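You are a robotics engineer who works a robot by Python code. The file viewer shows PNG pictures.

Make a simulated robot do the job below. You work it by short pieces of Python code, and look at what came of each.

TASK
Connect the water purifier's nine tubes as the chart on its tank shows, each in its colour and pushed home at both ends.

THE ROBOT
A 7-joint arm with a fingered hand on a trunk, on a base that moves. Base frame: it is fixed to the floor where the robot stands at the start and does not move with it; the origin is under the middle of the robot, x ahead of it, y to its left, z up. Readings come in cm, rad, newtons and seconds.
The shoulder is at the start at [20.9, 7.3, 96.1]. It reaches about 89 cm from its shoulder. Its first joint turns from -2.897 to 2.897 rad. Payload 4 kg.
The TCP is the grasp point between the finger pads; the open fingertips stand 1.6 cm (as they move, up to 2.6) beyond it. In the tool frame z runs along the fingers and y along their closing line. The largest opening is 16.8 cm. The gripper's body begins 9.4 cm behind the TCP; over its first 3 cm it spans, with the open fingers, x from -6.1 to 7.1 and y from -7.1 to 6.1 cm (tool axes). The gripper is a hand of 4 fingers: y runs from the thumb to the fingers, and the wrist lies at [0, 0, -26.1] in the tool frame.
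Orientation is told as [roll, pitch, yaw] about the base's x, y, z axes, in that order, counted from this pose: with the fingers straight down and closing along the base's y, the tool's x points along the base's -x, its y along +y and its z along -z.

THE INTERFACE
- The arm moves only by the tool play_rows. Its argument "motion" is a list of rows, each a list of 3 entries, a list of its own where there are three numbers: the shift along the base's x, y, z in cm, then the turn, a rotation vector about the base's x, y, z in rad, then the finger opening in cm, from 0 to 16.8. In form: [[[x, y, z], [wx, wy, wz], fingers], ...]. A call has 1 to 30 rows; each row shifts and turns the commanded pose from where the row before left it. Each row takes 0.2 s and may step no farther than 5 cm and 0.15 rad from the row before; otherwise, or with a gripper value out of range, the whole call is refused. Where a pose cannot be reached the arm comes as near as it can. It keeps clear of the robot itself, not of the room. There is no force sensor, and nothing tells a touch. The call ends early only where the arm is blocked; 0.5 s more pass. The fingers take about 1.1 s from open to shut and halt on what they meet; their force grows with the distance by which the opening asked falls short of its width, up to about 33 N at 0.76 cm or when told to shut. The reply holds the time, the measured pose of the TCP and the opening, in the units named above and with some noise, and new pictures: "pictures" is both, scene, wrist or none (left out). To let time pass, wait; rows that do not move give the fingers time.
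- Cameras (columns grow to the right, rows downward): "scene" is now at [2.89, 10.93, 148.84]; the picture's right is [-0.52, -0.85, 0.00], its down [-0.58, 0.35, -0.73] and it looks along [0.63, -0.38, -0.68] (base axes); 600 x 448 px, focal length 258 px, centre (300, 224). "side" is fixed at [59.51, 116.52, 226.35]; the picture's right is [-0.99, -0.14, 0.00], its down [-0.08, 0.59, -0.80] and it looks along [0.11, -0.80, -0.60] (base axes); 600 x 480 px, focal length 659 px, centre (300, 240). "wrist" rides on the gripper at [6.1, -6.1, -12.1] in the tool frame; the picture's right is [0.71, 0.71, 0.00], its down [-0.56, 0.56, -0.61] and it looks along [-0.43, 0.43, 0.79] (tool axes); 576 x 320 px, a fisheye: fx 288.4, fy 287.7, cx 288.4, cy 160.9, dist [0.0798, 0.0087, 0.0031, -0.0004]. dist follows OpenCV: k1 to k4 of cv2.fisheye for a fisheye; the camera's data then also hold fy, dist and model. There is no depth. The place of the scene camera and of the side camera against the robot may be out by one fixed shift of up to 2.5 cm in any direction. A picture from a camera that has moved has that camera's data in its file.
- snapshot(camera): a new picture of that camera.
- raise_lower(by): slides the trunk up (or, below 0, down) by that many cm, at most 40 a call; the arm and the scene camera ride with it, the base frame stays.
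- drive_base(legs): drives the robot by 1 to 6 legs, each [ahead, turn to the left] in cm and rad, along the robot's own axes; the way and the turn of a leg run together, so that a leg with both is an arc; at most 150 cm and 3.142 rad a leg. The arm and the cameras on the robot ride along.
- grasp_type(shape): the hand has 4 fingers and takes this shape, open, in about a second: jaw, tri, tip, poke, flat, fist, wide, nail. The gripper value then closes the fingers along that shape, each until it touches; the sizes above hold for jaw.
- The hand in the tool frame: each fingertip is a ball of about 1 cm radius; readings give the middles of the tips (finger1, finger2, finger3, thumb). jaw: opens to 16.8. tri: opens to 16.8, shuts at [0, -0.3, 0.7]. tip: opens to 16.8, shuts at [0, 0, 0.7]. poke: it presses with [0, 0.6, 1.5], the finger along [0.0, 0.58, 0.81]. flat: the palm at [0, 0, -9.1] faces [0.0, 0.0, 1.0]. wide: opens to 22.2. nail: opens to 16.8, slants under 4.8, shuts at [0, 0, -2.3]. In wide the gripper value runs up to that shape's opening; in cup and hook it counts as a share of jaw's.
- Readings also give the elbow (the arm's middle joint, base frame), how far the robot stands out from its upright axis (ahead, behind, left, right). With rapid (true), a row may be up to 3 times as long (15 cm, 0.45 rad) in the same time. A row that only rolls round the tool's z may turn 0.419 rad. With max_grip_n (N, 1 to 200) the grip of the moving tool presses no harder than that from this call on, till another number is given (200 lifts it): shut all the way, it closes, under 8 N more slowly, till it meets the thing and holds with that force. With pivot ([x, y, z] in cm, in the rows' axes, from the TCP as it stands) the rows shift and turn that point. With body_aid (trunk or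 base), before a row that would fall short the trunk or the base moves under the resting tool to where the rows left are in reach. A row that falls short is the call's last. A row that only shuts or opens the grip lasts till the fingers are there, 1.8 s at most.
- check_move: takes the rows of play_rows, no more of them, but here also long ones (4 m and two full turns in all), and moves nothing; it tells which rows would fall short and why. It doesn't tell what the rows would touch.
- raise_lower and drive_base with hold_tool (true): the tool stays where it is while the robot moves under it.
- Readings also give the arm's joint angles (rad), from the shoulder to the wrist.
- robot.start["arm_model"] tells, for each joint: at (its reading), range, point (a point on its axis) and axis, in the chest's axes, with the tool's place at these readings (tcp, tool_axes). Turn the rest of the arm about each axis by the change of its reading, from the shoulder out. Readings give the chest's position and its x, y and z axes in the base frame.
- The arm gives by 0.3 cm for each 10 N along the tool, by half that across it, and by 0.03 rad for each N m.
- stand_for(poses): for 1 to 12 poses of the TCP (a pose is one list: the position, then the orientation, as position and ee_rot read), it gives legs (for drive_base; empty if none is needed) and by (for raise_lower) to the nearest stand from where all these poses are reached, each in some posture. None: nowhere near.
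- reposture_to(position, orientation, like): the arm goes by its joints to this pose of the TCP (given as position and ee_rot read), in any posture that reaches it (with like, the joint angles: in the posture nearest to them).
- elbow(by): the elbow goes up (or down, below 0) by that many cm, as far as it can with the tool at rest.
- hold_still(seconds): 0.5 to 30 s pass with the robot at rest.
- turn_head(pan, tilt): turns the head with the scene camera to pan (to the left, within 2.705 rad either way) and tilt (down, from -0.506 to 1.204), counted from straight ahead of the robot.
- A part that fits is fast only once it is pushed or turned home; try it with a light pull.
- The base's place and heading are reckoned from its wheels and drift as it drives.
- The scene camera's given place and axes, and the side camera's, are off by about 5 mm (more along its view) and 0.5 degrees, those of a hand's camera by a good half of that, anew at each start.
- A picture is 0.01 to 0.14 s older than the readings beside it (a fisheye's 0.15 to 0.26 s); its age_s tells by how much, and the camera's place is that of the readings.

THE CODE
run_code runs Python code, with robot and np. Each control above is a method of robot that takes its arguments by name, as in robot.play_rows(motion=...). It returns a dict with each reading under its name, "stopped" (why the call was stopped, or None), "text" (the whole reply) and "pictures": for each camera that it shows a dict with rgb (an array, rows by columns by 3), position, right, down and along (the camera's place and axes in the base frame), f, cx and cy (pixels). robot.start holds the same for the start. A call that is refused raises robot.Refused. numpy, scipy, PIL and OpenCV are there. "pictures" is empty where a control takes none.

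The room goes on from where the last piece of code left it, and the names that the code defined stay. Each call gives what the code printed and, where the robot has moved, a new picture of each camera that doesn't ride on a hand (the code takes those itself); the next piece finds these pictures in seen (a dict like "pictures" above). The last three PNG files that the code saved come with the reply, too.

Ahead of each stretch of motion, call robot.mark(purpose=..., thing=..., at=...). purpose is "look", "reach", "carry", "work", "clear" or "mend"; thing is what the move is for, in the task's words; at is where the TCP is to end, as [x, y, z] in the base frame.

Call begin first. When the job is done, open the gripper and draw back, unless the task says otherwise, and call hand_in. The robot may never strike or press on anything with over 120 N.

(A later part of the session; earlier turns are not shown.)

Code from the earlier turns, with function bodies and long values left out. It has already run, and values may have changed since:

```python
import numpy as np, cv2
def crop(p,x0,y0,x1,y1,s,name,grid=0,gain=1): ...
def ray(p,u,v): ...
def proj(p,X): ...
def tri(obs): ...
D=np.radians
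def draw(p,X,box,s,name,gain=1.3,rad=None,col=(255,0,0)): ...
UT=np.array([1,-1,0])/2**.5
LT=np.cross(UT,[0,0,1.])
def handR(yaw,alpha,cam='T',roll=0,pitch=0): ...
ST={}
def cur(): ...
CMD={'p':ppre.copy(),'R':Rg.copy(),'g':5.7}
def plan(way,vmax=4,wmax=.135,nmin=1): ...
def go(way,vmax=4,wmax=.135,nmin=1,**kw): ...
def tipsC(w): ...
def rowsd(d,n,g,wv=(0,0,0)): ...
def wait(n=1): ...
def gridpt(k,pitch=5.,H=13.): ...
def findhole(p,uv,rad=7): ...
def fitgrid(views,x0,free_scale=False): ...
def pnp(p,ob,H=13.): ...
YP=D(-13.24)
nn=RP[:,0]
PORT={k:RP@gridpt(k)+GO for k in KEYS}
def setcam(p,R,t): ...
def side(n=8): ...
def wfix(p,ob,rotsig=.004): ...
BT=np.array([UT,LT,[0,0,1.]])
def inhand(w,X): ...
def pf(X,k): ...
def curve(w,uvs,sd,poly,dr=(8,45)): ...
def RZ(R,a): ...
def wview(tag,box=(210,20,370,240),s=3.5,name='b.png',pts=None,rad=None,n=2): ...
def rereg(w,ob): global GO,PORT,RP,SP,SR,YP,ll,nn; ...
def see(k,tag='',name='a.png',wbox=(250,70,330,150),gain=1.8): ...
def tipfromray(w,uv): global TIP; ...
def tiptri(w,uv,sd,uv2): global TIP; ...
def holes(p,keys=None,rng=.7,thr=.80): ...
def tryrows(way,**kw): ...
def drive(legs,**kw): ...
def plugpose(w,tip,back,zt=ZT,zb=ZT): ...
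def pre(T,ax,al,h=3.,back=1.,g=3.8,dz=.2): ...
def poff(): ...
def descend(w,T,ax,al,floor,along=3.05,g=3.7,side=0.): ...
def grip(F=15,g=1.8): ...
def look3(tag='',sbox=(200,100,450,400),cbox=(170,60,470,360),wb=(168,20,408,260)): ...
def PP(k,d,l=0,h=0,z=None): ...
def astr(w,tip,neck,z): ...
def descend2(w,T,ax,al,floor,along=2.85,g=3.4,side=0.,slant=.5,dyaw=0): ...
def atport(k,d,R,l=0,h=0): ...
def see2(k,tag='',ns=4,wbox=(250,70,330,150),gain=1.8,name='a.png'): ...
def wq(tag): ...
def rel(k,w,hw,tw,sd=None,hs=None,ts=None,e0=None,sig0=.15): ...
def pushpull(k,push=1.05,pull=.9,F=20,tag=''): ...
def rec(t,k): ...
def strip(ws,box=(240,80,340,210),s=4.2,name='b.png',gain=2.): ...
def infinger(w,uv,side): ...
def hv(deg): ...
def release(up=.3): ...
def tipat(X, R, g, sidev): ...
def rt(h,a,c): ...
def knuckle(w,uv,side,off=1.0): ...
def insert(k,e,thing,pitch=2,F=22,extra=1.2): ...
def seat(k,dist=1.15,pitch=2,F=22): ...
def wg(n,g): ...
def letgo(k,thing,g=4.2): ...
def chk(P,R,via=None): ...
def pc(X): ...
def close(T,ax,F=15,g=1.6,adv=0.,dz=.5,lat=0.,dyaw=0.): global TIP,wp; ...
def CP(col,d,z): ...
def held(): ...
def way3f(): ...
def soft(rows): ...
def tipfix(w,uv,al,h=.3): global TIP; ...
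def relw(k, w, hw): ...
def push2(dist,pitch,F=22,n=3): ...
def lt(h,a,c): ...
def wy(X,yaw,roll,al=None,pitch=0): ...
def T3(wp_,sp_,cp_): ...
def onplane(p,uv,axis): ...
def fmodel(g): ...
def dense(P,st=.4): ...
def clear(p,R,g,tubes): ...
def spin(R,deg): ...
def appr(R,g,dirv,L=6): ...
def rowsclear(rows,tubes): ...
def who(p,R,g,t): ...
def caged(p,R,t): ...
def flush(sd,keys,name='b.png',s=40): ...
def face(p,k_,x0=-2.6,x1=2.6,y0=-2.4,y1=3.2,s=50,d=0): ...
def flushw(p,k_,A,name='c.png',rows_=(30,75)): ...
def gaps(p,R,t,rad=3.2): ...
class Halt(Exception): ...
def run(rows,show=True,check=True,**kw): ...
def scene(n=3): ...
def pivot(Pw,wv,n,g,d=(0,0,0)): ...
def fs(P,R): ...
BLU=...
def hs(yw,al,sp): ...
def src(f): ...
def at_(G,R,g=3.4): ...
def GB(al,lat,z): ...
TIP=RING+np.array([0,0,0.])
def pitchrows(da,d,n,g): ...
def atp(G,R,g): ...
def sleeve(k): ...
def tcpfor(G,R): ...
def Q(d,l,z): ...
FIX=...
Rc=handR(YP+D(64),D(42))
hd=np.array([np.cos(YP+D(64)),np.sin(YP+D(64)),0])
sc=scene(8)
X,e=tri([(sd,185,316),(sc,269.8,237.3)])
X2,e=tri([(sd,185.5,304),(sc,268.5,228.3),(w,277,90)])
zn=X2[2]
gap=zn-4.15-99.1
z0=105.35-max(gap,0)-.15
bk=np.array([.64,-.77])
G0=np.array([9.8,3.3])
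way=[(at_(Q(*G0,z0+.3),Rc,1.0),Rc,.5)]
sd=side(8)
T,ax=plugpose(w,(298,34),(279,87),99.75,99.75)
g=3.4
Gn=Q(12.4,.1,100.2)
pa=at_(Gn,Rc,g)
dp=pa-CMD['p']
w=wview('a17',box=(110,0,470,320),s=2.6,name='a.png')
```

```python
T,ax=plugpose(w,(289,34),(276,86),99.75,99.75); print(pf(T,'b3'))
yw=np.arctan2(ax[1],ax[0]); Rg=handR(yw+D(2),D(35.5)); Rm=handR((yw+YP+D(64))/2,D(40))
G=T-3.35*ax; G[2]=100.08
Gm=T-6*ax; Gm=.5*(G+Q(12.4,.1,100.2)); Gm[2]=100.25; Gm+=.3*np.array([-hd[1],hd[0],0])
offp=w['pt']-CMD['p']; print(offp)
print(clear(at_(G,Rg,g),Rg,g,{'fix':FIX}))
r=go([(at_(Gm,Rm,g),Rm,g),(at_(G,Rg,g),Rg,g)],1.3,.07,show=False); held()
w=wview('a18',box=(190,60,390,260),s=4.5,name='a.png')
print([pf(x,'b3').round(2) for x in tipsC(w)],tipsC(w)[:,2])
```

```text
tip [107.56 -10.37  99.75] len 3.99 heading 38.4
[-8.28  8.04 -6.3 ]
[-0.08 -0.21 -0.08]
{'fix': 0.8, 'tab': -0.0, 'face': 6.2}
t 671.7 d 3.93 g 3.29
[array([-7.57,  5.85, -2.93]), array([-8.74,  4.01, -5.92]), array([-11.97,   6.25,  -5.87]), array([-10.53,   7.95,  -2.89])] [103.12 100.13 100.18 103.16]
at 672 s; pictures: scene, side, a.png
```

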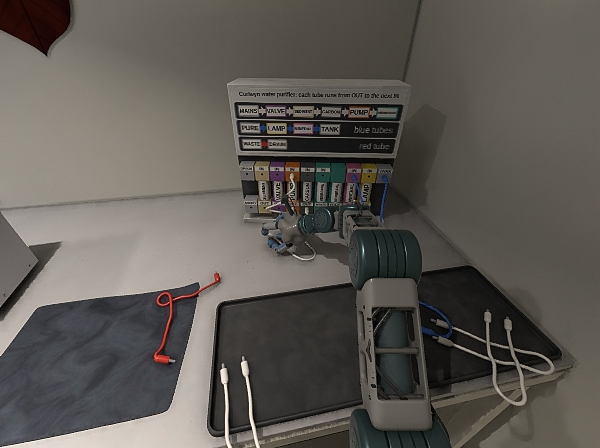

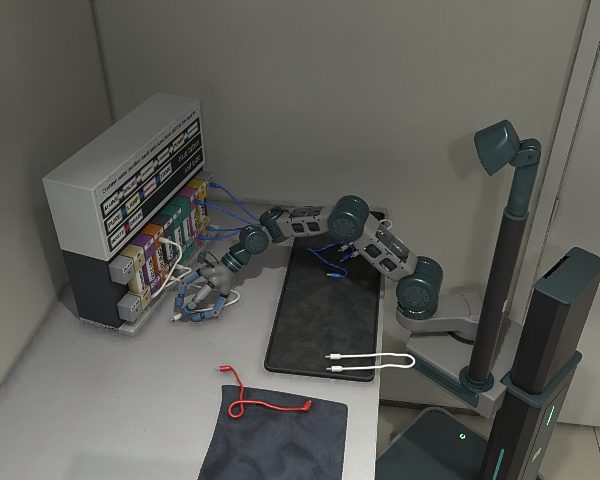

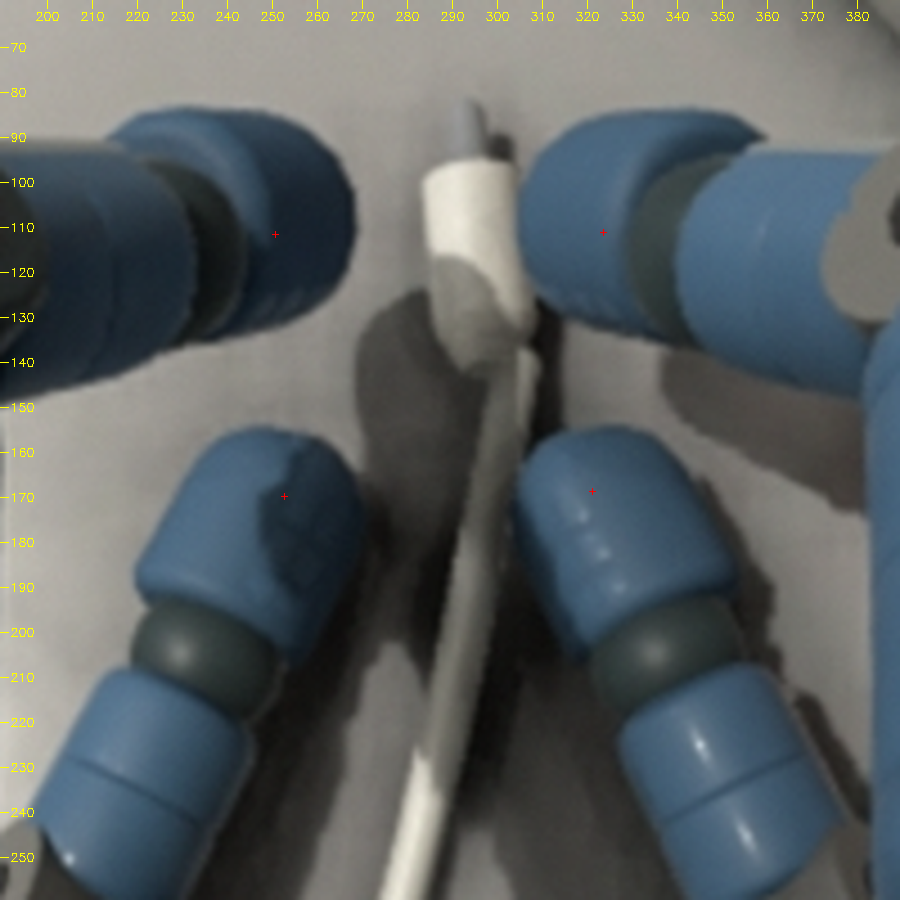

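```python
T,ax=astr(w,(293.5,82),(299,142),99.75); print(pf(T,'b3'))
yw=np.arctan2(ax[1],ax[0]); Rg=handR(yw-D(4),D(41))
G=T-3.3*ax; G[2]=100.15
Gn=tipsC(w)[1:3].mean(0); Gm=Gn+.25*(G-Gn)+.3*np.array([ax[1],-ax[0],0]); Gm[2]=100.25
print(clear(at_(G,Rg,g),Rg,g,{'fix':FIX}))
r=go([(at_(Gm,Rg,g),Rg,g),(at_(G,Rg,g),Rg,g)],1.0,.07,show=False); held()
w=wview('a19',box=(190,60,390,260),s=4.5,name='a.png')
print([pf(x,'b3').round(2) for x in tipsC(w)],tipsC(w)[:,2])
sd=side(8); crop(sd,140,250,260,340,8,'c.png',grid=20,gain=1.2)
```

```text
tip [109.72  -9.12  99.75] len 4.23 heading 44.6
along 5.98 lat -0.84 h 0.41
[-6.48  9.76 -6.3 ]
{'fix': -0.5, 'tab': 0.0, 'face': 3.7}
t 673.3 d 3.84 g 3.29
[array([-5.39,  7.62, -3.15]), array([-6.77,  5.62, -5.91]), array([-9.93,  7.8 , -5.88]), array([-8.34,  9.72, -3.12])] [102.9  100.14 100.17 102.93]
at 674 s; pictures: scene, side, a.png, c.png
```

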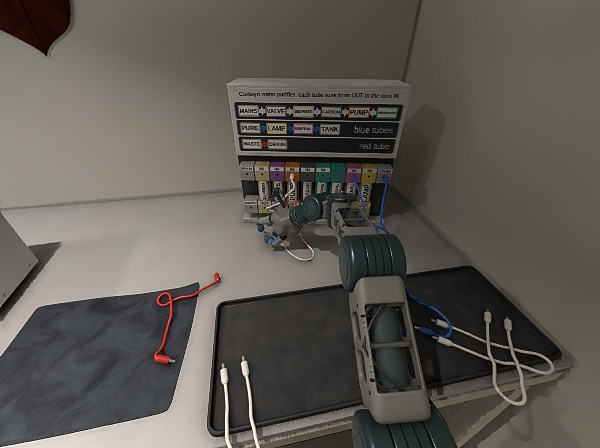

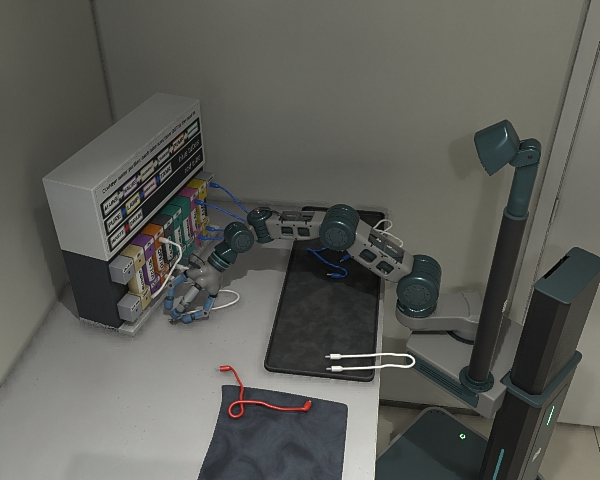

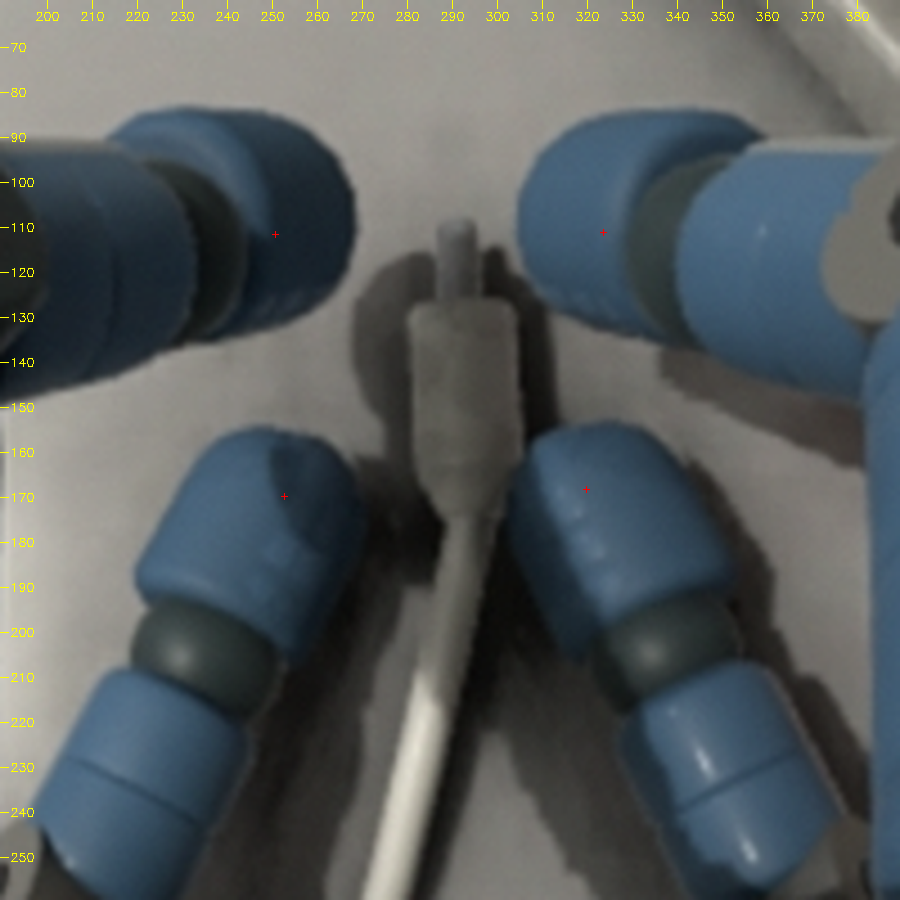

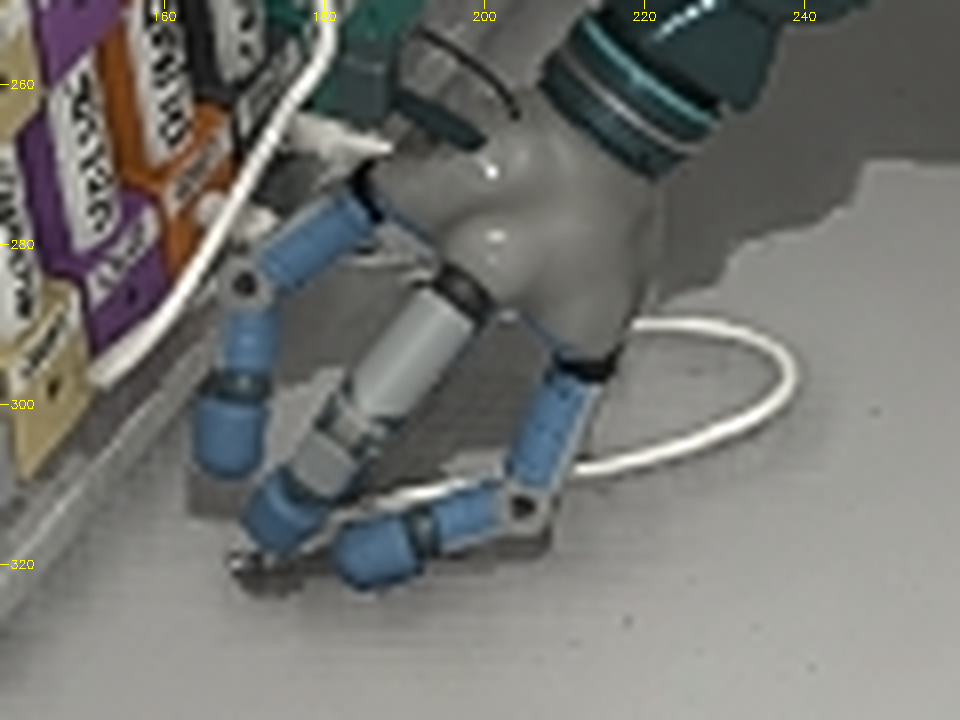

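```python
T,ax=astr(w,(291,108.5),(294.5,175),99.75)
yw=np.arctan2(ax[1],ax[0]); Rg=handR(yw-D(1),D(36)); lv=np.array([-ax[1],ax[0],0])
Gn=tipsC(w)[1:3].mean(0); ml=w['Rt'].T@(Gn-w['pt']); offp=w['pt']-CMD['p']; print(offp)
G=T-3.15*ax-.1*lv; G[2]=100.05
tc=lambda G,R:G-R@ml-offp*[.5,.5,1]
Gm=Gn-.5*lv+.1*ax; Rm=handR(yw-D(2),D(39))
r=go([(tc(Gm,Rm),Rm,g),(tc(G,Rg),Rg,g)],.6,.05,show=False); held()
w=wview('a20',box=(190,60,390,260),s=4.5,name='a.png')
print([pf(x,'b3').round(2) for x in tipsC(w)],tipsC(w)[:,2])
```

```text
tip [110.29  -9.36  99.75] len 4.13 heading 43.1
along 3.83 lat -0.46 h 0.41
[-0.1  -0.2  -0.03]
t 674.7 d 3.84 g 3.32
[array([-4.79,  7.72, -3.06]), array([-5.94,  5.94, -6.03]), array([-9.2 ,  7.96, -5.98]), array([-7.81,  9.73, -3.03])] [102.99 100.02 100.07 103.02]
at 675 s; pictures: scene, side, a.png
```

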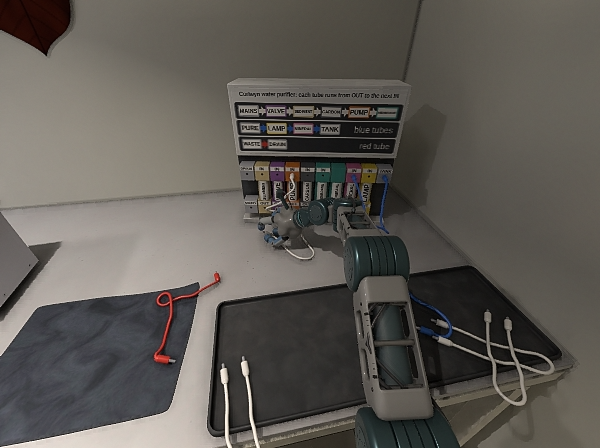

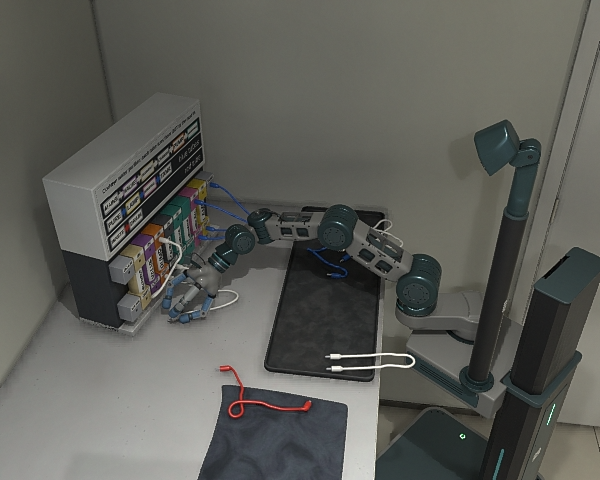

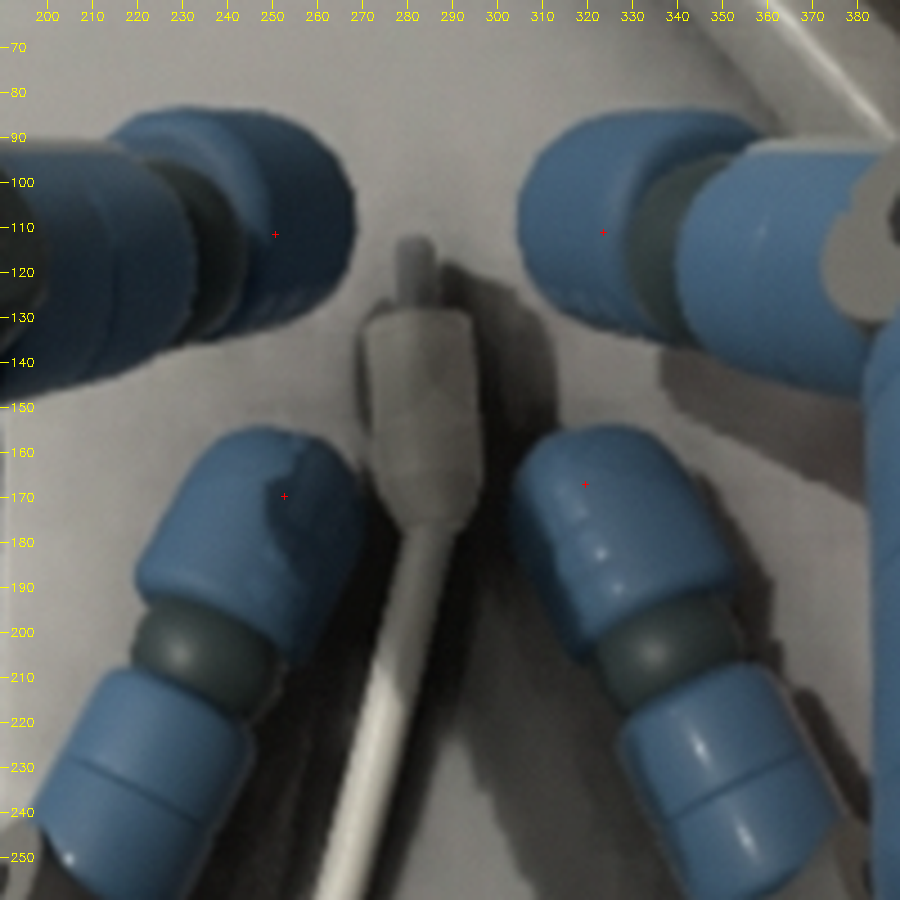

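```python
T,ax=astr(w,(281.5,112),(285.5,177.5),99.75)
r=run(rowsd(.55*ax+.1*lv,2,g),show=False)
w=wview('a21',box=(190,60,390,260),s=4.5,name='a.png')
print([pf(x,'b3').round(2) for x in tipsC(w)],tipsC(w)[:,2])
```

```text
tip [110.53  -8.88  99.75] len 4.17 heading 45.7
along 3.71 lat 0.07 h 0.29
[array([-4.53,  8.3 , -2.99]), array([-5.68,  6.53, -5.96]), array([-8.95,  8.55, -5.91]), array([-7.55, 10.32, -2.96])] [103.06 100.09 100.14 103.09]
at 675 s; pictures: scene, side, a.png
```

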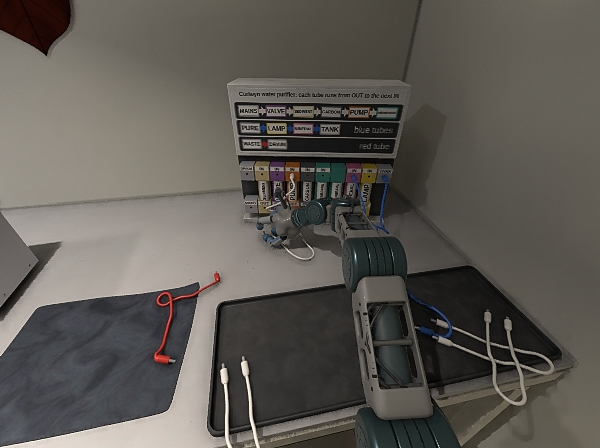

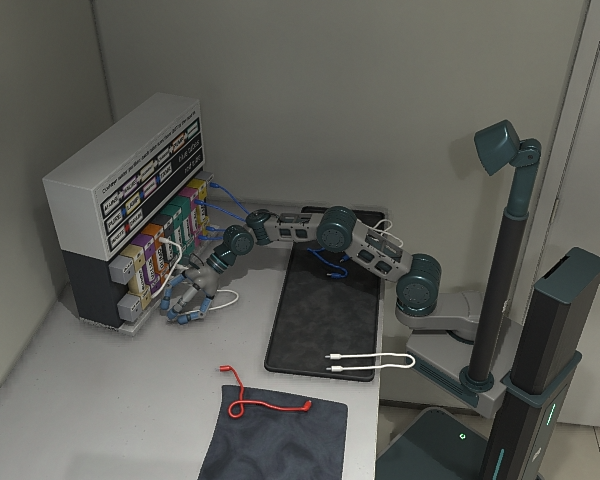

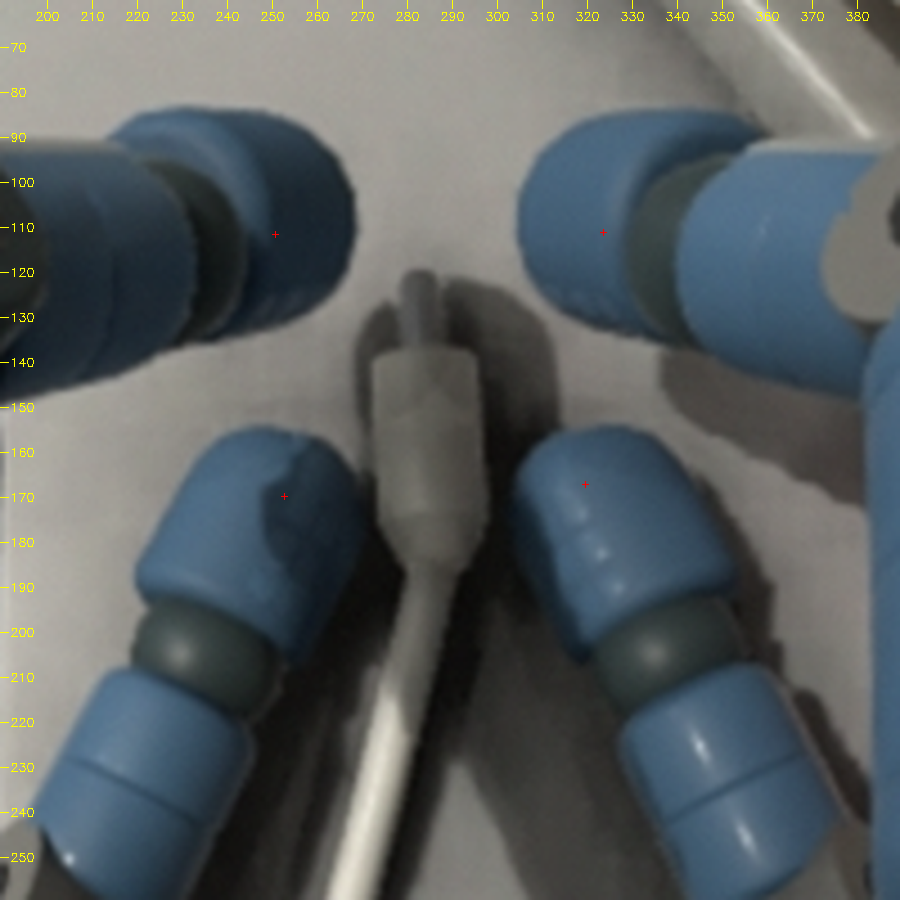

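```python
T,ax=astr(w,(283,119.5),(286.5,186),99.75)
axh=close(T,ax,F=15,g=1.5,dz=.53); print(held())
w=wview('a22',box=(190,60,390,260),s=4.5,name='a.png',pts=[wp['pt']+wp['Rt']@TIP])
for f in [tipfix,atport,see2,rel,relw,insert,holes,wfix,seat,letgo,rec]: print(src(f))
```

```text
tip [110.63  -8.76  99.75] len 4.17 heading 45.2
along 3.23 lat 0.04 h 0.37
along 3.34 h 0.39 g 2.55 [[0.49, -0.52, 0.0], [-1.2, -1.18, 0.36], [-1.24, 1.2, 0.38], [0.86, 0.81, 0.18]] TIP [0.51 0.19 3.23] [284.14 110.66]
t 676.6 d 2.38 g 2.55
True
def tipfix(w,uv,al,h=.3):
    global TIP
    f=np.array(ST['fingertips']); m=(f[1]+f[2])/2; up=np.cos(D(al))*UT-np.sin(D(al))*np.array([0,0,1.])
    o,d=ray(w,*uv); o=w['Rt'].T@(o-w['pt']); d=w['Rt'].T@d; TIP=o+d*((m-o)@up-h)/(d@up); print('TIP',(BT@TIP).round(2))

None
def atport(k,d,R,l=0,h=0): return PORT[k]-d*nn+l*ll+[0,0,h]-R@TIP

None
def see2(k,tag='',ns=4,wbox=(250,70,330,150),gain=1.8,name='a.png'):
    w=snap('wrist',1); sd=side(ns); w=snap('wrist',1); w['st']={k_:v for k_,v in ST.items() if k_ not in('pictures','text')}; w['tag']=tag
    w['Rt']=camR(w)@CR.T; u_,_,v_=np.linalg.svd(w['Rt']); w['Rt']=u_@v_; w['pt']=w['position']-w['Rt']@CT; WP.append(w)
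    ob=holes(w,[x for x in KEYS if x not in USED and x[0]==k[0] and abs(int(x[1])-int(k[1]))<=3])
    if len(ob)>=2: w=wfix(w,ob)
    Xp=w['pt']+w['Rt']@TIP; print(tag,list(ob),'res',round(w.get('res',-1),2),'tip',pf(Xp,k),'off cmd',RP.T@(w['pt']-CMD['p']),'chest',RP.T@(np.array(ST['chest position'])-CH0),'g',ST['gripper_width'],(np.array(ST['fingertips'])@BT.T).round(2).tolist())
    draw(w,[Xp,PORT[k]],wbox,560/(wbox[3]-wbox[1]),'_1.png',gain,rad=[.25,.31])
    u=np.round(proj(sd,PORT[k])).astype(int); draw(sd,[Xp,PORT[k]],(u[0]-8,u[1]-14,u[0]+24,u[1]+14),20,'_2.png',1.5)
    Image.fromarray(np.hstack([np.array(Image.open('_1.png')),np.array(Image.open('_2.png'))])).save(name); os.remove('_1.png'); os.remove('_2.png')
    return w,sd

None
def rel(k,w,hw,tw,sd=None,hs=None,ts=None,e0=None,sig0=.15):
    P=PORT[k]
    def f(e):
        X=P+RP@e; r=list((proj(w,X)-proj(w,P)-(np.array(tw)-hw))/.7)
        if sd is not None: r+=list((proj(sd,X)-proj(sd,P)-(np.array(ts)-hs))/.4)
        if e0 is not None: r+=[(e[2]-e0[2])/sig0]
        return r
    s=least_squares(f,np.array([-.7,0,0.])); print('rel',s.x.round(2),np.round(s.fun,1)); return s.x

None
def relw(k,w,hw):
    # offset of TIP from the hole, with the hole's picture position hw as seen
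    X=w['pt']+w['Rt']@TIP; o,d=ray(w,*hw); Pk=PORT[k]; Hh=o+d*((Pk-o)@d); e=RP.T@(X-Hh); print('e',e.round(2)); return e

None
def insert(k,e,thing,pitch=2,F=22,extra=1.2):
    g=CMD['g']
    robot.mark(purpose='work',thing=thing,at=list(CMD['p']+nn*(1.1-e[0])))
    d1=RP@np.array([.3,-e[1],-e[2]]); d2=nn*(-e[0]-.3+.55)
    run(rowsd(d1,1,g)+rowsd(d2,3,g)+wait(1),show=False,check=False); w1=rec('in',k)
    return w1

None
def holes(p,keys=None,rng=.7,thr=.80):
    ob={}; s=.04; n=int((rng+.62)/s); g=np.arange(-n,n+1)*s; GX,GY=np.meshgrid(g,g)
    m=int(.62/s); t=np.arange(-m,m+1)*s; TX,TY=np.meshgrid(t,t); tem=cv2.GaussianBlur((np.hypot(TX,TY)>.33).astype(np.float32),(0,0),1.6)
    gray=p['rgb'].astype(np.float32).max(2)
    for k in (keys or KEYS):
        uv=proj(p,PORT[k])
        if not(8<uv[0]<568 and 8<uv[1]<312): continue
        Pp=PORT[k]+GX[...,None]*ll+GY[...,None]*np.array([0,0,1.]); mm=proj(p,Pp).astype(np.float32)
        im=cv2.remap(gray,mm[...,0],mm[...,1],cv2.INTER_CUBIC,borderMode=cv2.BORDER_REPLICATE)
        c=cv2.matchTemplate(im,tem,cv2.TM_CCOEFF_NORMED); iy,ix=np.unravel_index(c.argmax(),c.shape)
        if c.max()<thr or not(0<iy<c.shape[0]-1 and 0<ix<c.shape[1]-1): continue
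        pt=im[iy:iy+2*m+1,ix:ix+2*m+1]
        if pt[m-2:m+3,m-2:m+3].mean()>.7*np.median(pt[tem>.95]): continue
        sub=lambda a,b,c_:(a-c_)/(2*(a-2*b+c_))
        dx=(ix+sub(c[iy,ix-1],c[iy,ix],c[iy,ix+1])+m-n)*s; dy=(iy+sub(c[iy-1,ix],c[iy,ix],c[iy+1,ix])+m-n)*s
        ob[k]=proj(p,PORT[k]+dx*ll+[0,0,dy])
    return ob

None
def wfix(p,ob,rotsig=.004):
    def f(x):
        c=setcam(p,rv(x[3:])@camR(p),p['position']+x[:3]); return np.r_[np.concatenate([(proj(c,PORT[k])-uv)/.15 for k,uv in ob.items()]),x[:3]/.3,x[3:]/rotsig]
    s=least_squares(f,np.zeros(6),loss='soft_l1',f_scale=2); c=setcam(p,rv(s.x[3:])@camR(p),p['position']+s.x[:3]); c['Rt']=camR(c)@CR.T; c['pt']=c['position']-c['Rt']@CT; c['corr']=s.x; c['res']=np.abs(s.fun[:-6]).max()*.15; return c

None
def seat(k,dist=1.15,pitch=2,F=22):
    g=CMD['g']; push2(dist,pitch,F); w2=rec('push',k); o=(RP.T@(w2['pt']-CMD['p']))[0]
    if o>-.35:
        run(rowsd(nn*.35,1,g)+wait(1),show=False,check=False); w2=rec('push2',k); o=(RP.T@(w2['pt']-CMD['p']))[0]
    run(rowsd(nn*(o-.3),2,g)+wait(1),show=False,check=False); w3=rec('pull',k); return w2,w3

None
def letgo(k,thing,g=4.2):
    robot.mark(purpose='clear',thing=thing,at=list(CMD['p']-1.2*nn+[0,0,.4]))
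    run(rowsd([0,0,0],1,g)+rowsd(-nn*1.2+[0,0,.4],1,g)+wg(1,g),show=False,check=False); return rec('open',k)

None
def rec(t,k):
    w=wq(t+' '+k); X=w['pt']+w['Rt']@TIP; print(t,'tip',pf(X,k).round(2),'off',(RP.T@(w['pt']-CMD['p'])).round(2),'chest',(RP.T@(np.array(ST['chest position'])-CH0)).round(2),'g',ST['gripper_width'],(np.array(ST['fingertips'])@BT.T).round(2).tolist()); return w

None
at 677 s; pictures: scene, side, a.png
```

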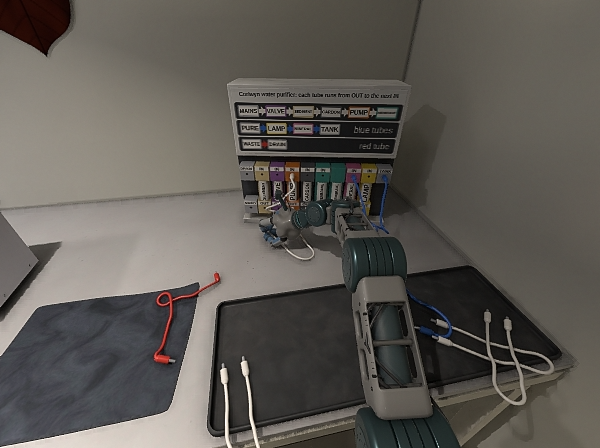

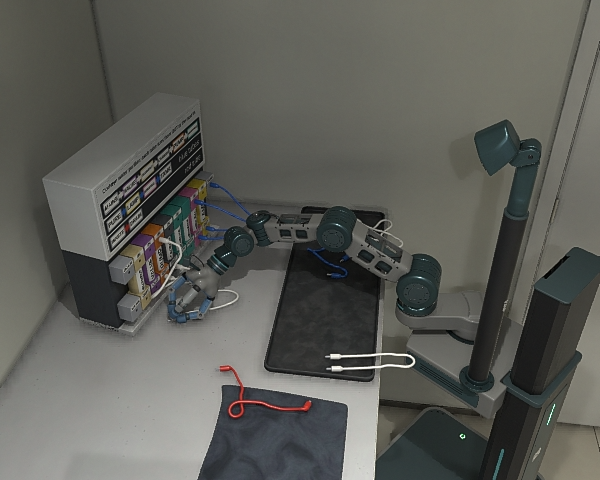

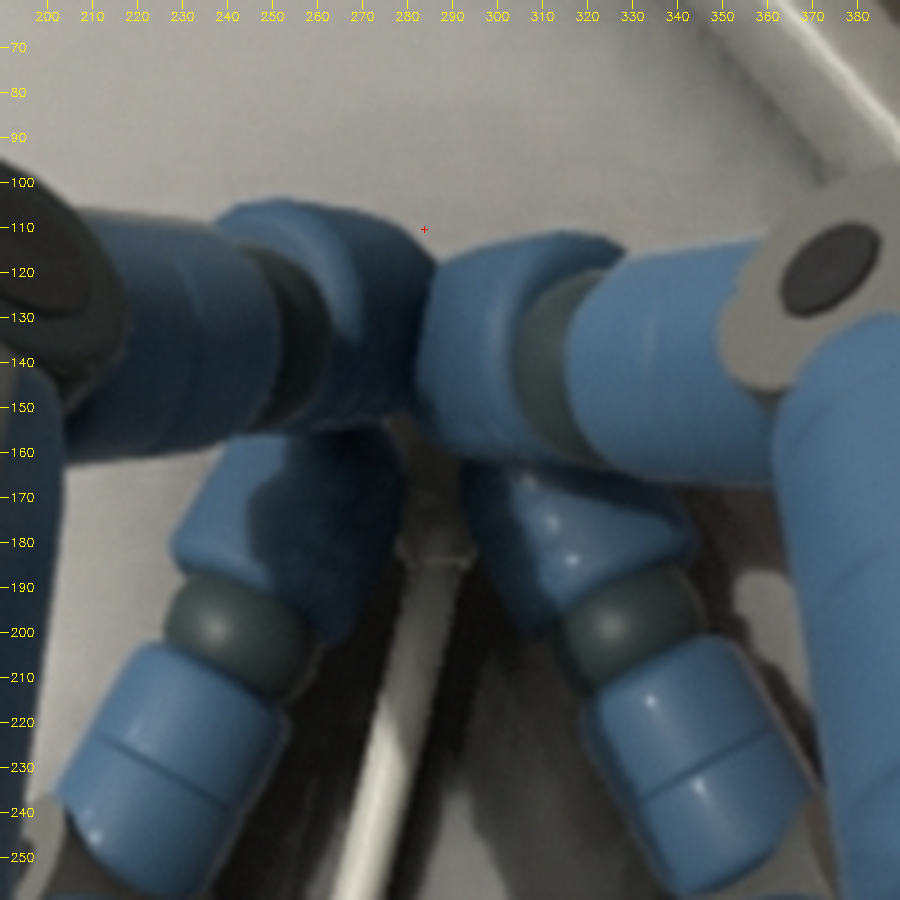

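```python
robot.mark(purpose='carry',thing='white tube, second plug to MEMBRANE IN',at=atport('t5',1.5,handR(YP,D(36))).tolist())
r=go([(CMD['p']+[0,0,1.2]-.4*nn,CMD['R'],1.5),(CMD['p']+[0,0,3.2]-2.2*nn,CMD['R'],1.5)],1.3,.07,show=False); print(held())
w=wview('a23',box=(190,60,390,260),s=4.5,name='a.png',pts=[w['pt']*0+cur()[0]+cur()[1]@TIP] if False else None)
print((np.array(ST['fingertips'])@BT.T).round(2).tolist())
sd=side(8); crop(sd,140,250,260,340,8,'c.png',grid=20,gain=1.2)
sc=scene(8); crop(sc,235,195,335,275,9,'b.png',grid=10,gain=1.2)
```

```text
t 678.9 d 2.4 g 1.98
True
[[0.5, -0.54, 0.1], [-1.2, -1.15, 0.54], [-1.25, 1.25, 0.52], [0.78, 0.87, 0.28]]
at 679 s; pictures: scene, side, a.png, c.png, b.png
```

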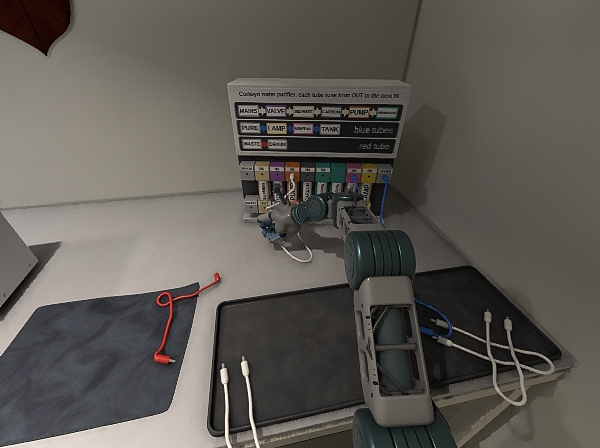

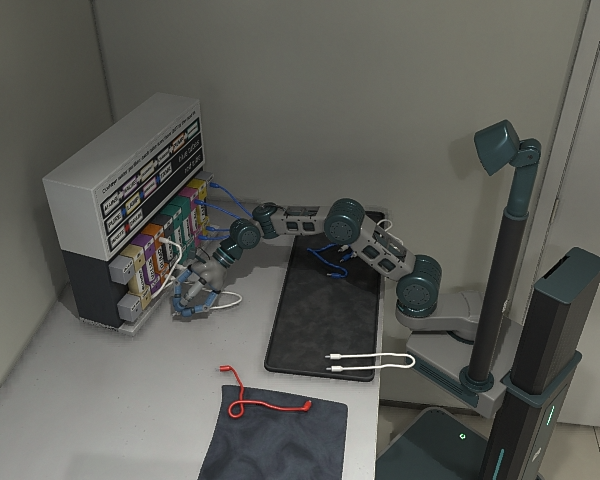

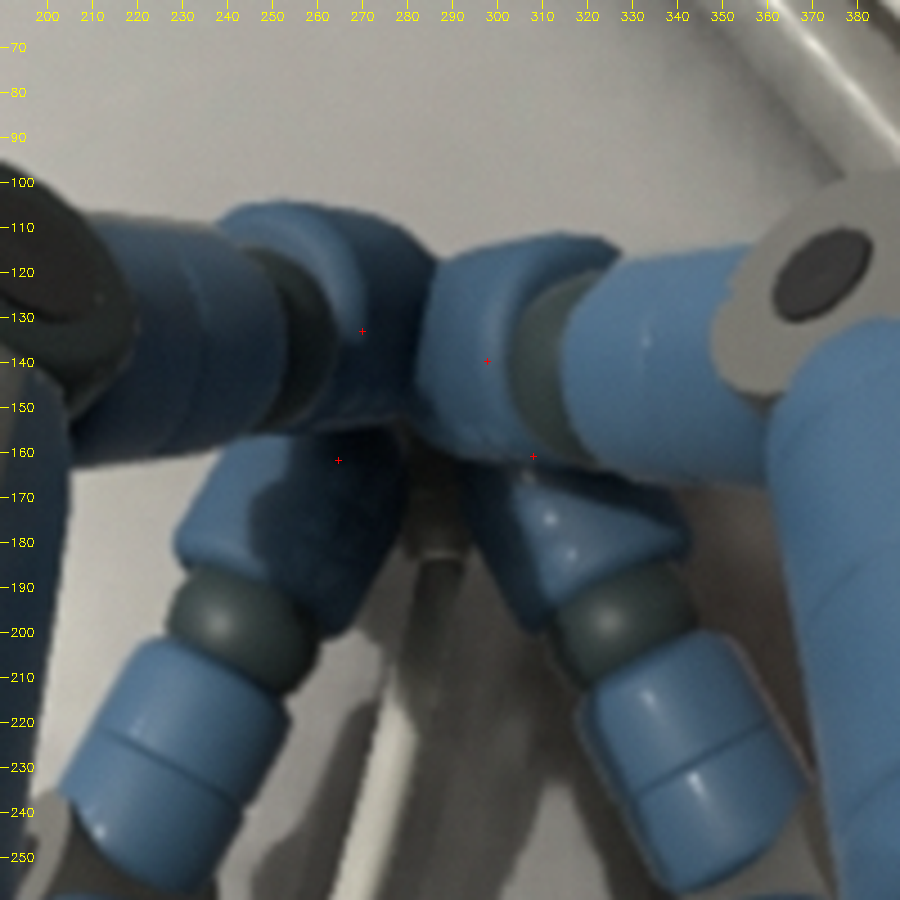

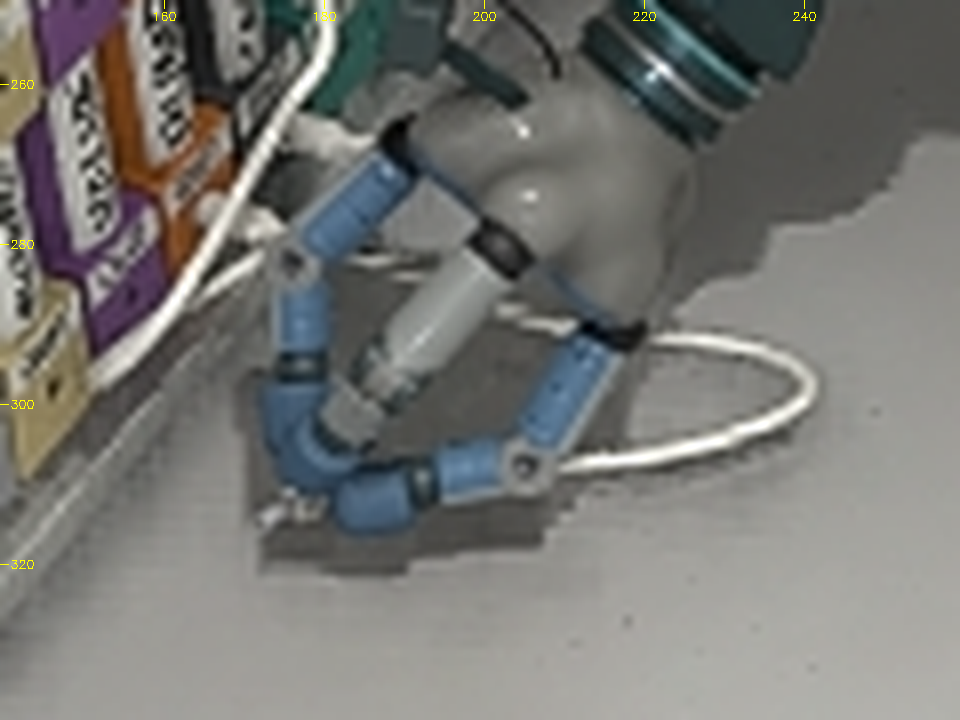

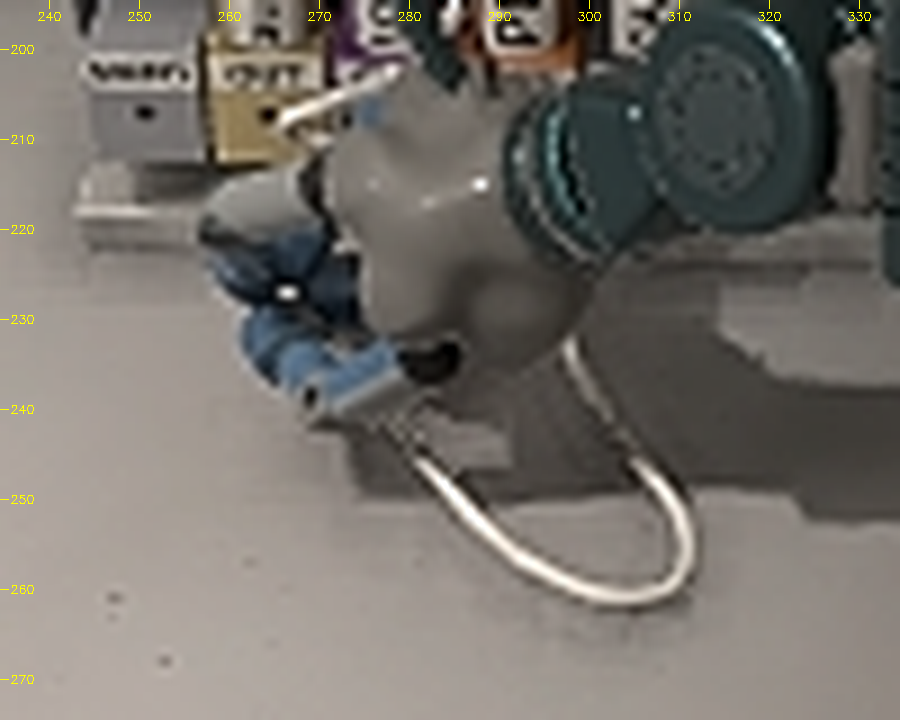

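```python
crop(sd,162,300,192,325,30,'a.png',grid=5,gain=1.3)
f=np.array(w['st']['fingertips']); m=w['pt']+w['Rt']@((f[1]+f[2])/2); lvw=w['Rt']@LT
print(LT,UT,BT)
for uv in [(172,314.5),(176,312.8)]:
    o_,d_=ray(sd,*uv); X=o_+d_*((m-o_)@lvw)/(d_@lvw); print(uv,(X-m).round(2),np.linalg.norm(X-m).round(2),BT@(w['Rt'].T@(X-w['pt'])))
print(proj(sd,tipsC(w)),proj(sd,w['pt']+w['Rt']@TIP))
draw(sd,np.vstack([tipsC(w),w['pt']+w['Rt']@TIP]),(162,295,197,325),25,'b.png',1.3,rad=[.9,.9,.9,.9,.25])
```

```text
[-0.71 -0.71  0.  ] [ 0.71 -0.71  0.  ] [[ 0.71 -0.71  0.  ]
 [-0.71 -0.71  0.  ]
 [ 0.    0.    1.  ]]
(172, 314.5) [ 2.38  2.16 -0.69] 3.29 [0.11 0.05 3.54]
(176, 312.8) [ 1.5   1.36 -0.7 ] 2.14 [-0.6   0.05  2.58]
[[178.59 303.12]
 [180.37 305.43]
 [184.57 310.41]
 [179.87 306.15]] [172.04 313.33]
at 679 s; pictures: a.png, b.png
```

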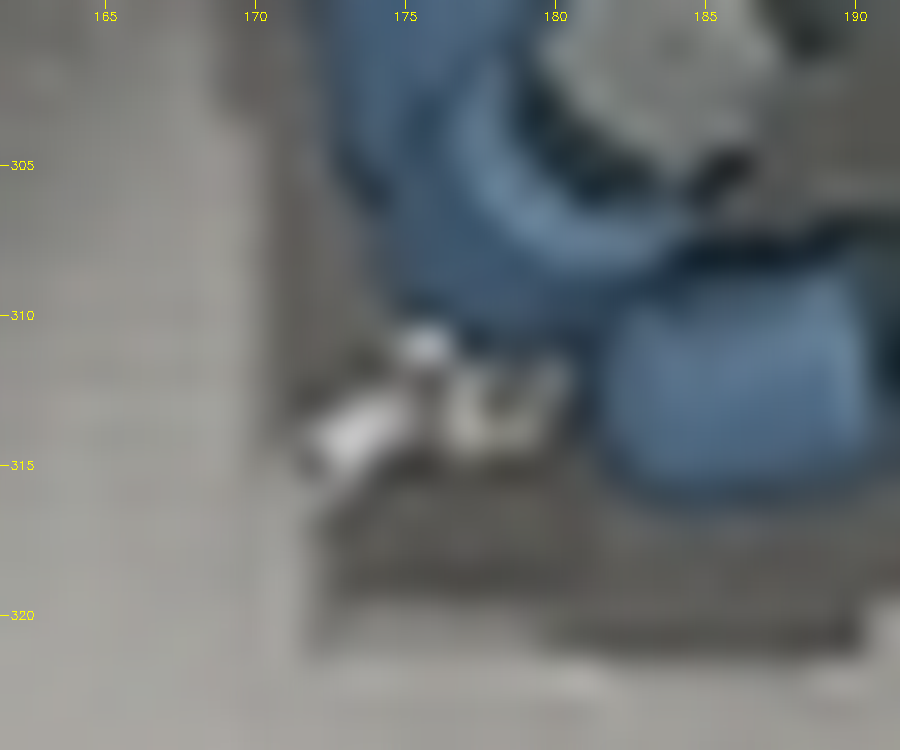

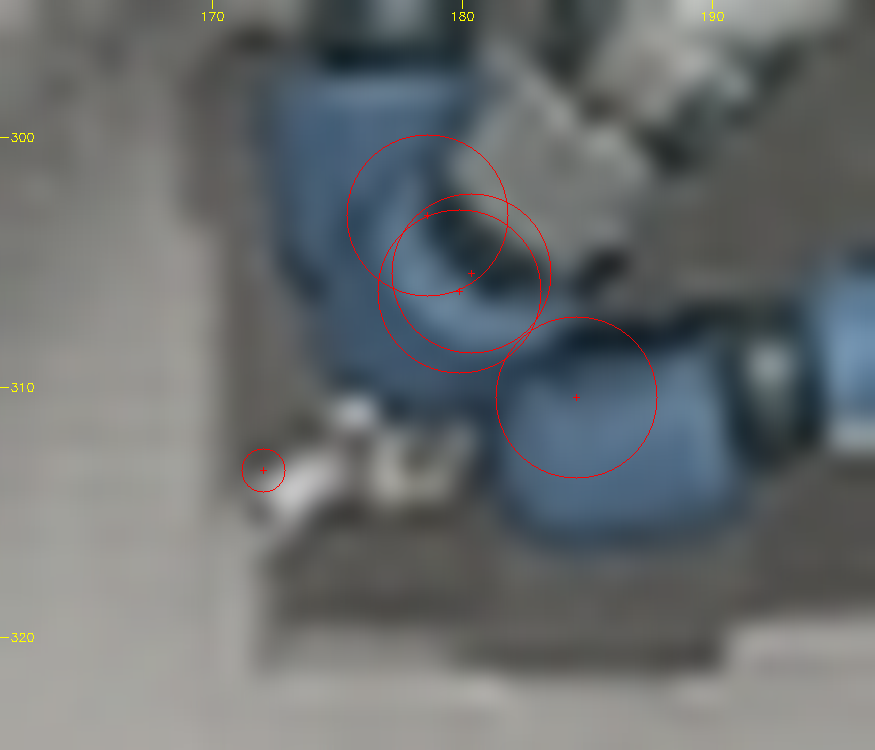

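```python
f=np.array(ST['fingertips']); m=(f[1]+f[2])/2
TIP=m+3.25*axh-.42*(np.cos(D(36))*UT-np.sin(D(36))*np.array([0,0,1.])); print(BT@TIP)
g=1.5
Rt5=handR(YP,D(35),roll=D(8)); Ra=handR(YP+D(42),D(36)); Rb=handR(YP+D(20),D(35),roll=D(3)); 
tp=lambda X,R:X-R@TIP
way=[(tp(Q(10.5,6,108.5),Ra),Ra,g),(tp(Q(11,-1.5,113.5),Rb),Rb,g),(tp(Q(8,-8.5,117),Rt5),Rt5,g),(atport('t5',2.2,Rt5),Rt5,g)]
WDm=dense([PP('t3',2.8),PP('t3',5,0,-1),PP('t3',6,0,-3.5),Q(4,4,110),Q(2,9.5,106),Q(2.5,4,104.7),Q(4,-2,104.5),Q(6,-5,105.5),Q(2.8,-5,106)])
rows=plan(way,2.5,.1); print(len(rows),PORT['t5'],rowsclear(rows,{'wd':WDm,'blu':dense(BLU) if not isinstance(BLU,dict) else np.vstack(list(BLU.values()))}))
print(robot.check_move(motion=rows)['text'][:100])
```

```text
[0.36 0.22 3.39]
15 [111.38 -29.84 119.05] {'wd': 2.0, 'blu': 7.1, 'tab': 3.6, 'face': 2.9}
every row is in reach
fingertips at the last pose, as now bent (base frame): [[106.4, -30.0, 120.9],
at 679 s; pictures: scene, side
```

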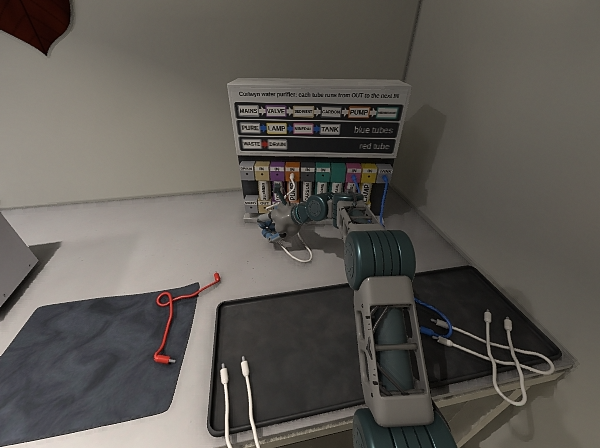

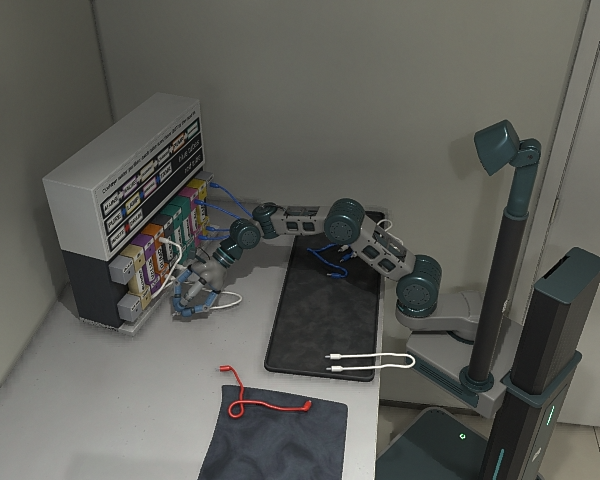

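```python
r=run(rows,show=False); print(held())
w,sd=see2('t5','pre t5',ns=8,wbox=(240,60,340,190))
crop(sd,120,170,280,330,5.5,'c.png',grid=20,gain=1.2)
```

```text
t 682.4 d 2.32 g 1.96
True
pre t5 ['t2', 't4', 't5', 't8'] res 0.06 tip [-2.27 -0.07  0.01] off cmd [-0.06 -0.07  0.02] chest [ 0.03 -0.08  0.07] g 1.96 [[0.5, -0.54, 0.1], [-1.11, -1.05, 0.53], [-1.3, 1.26, 0.51], [0.88, 0.74, 0.31]]
at 684 s; pictures: scene, side, a.png, c.png
```

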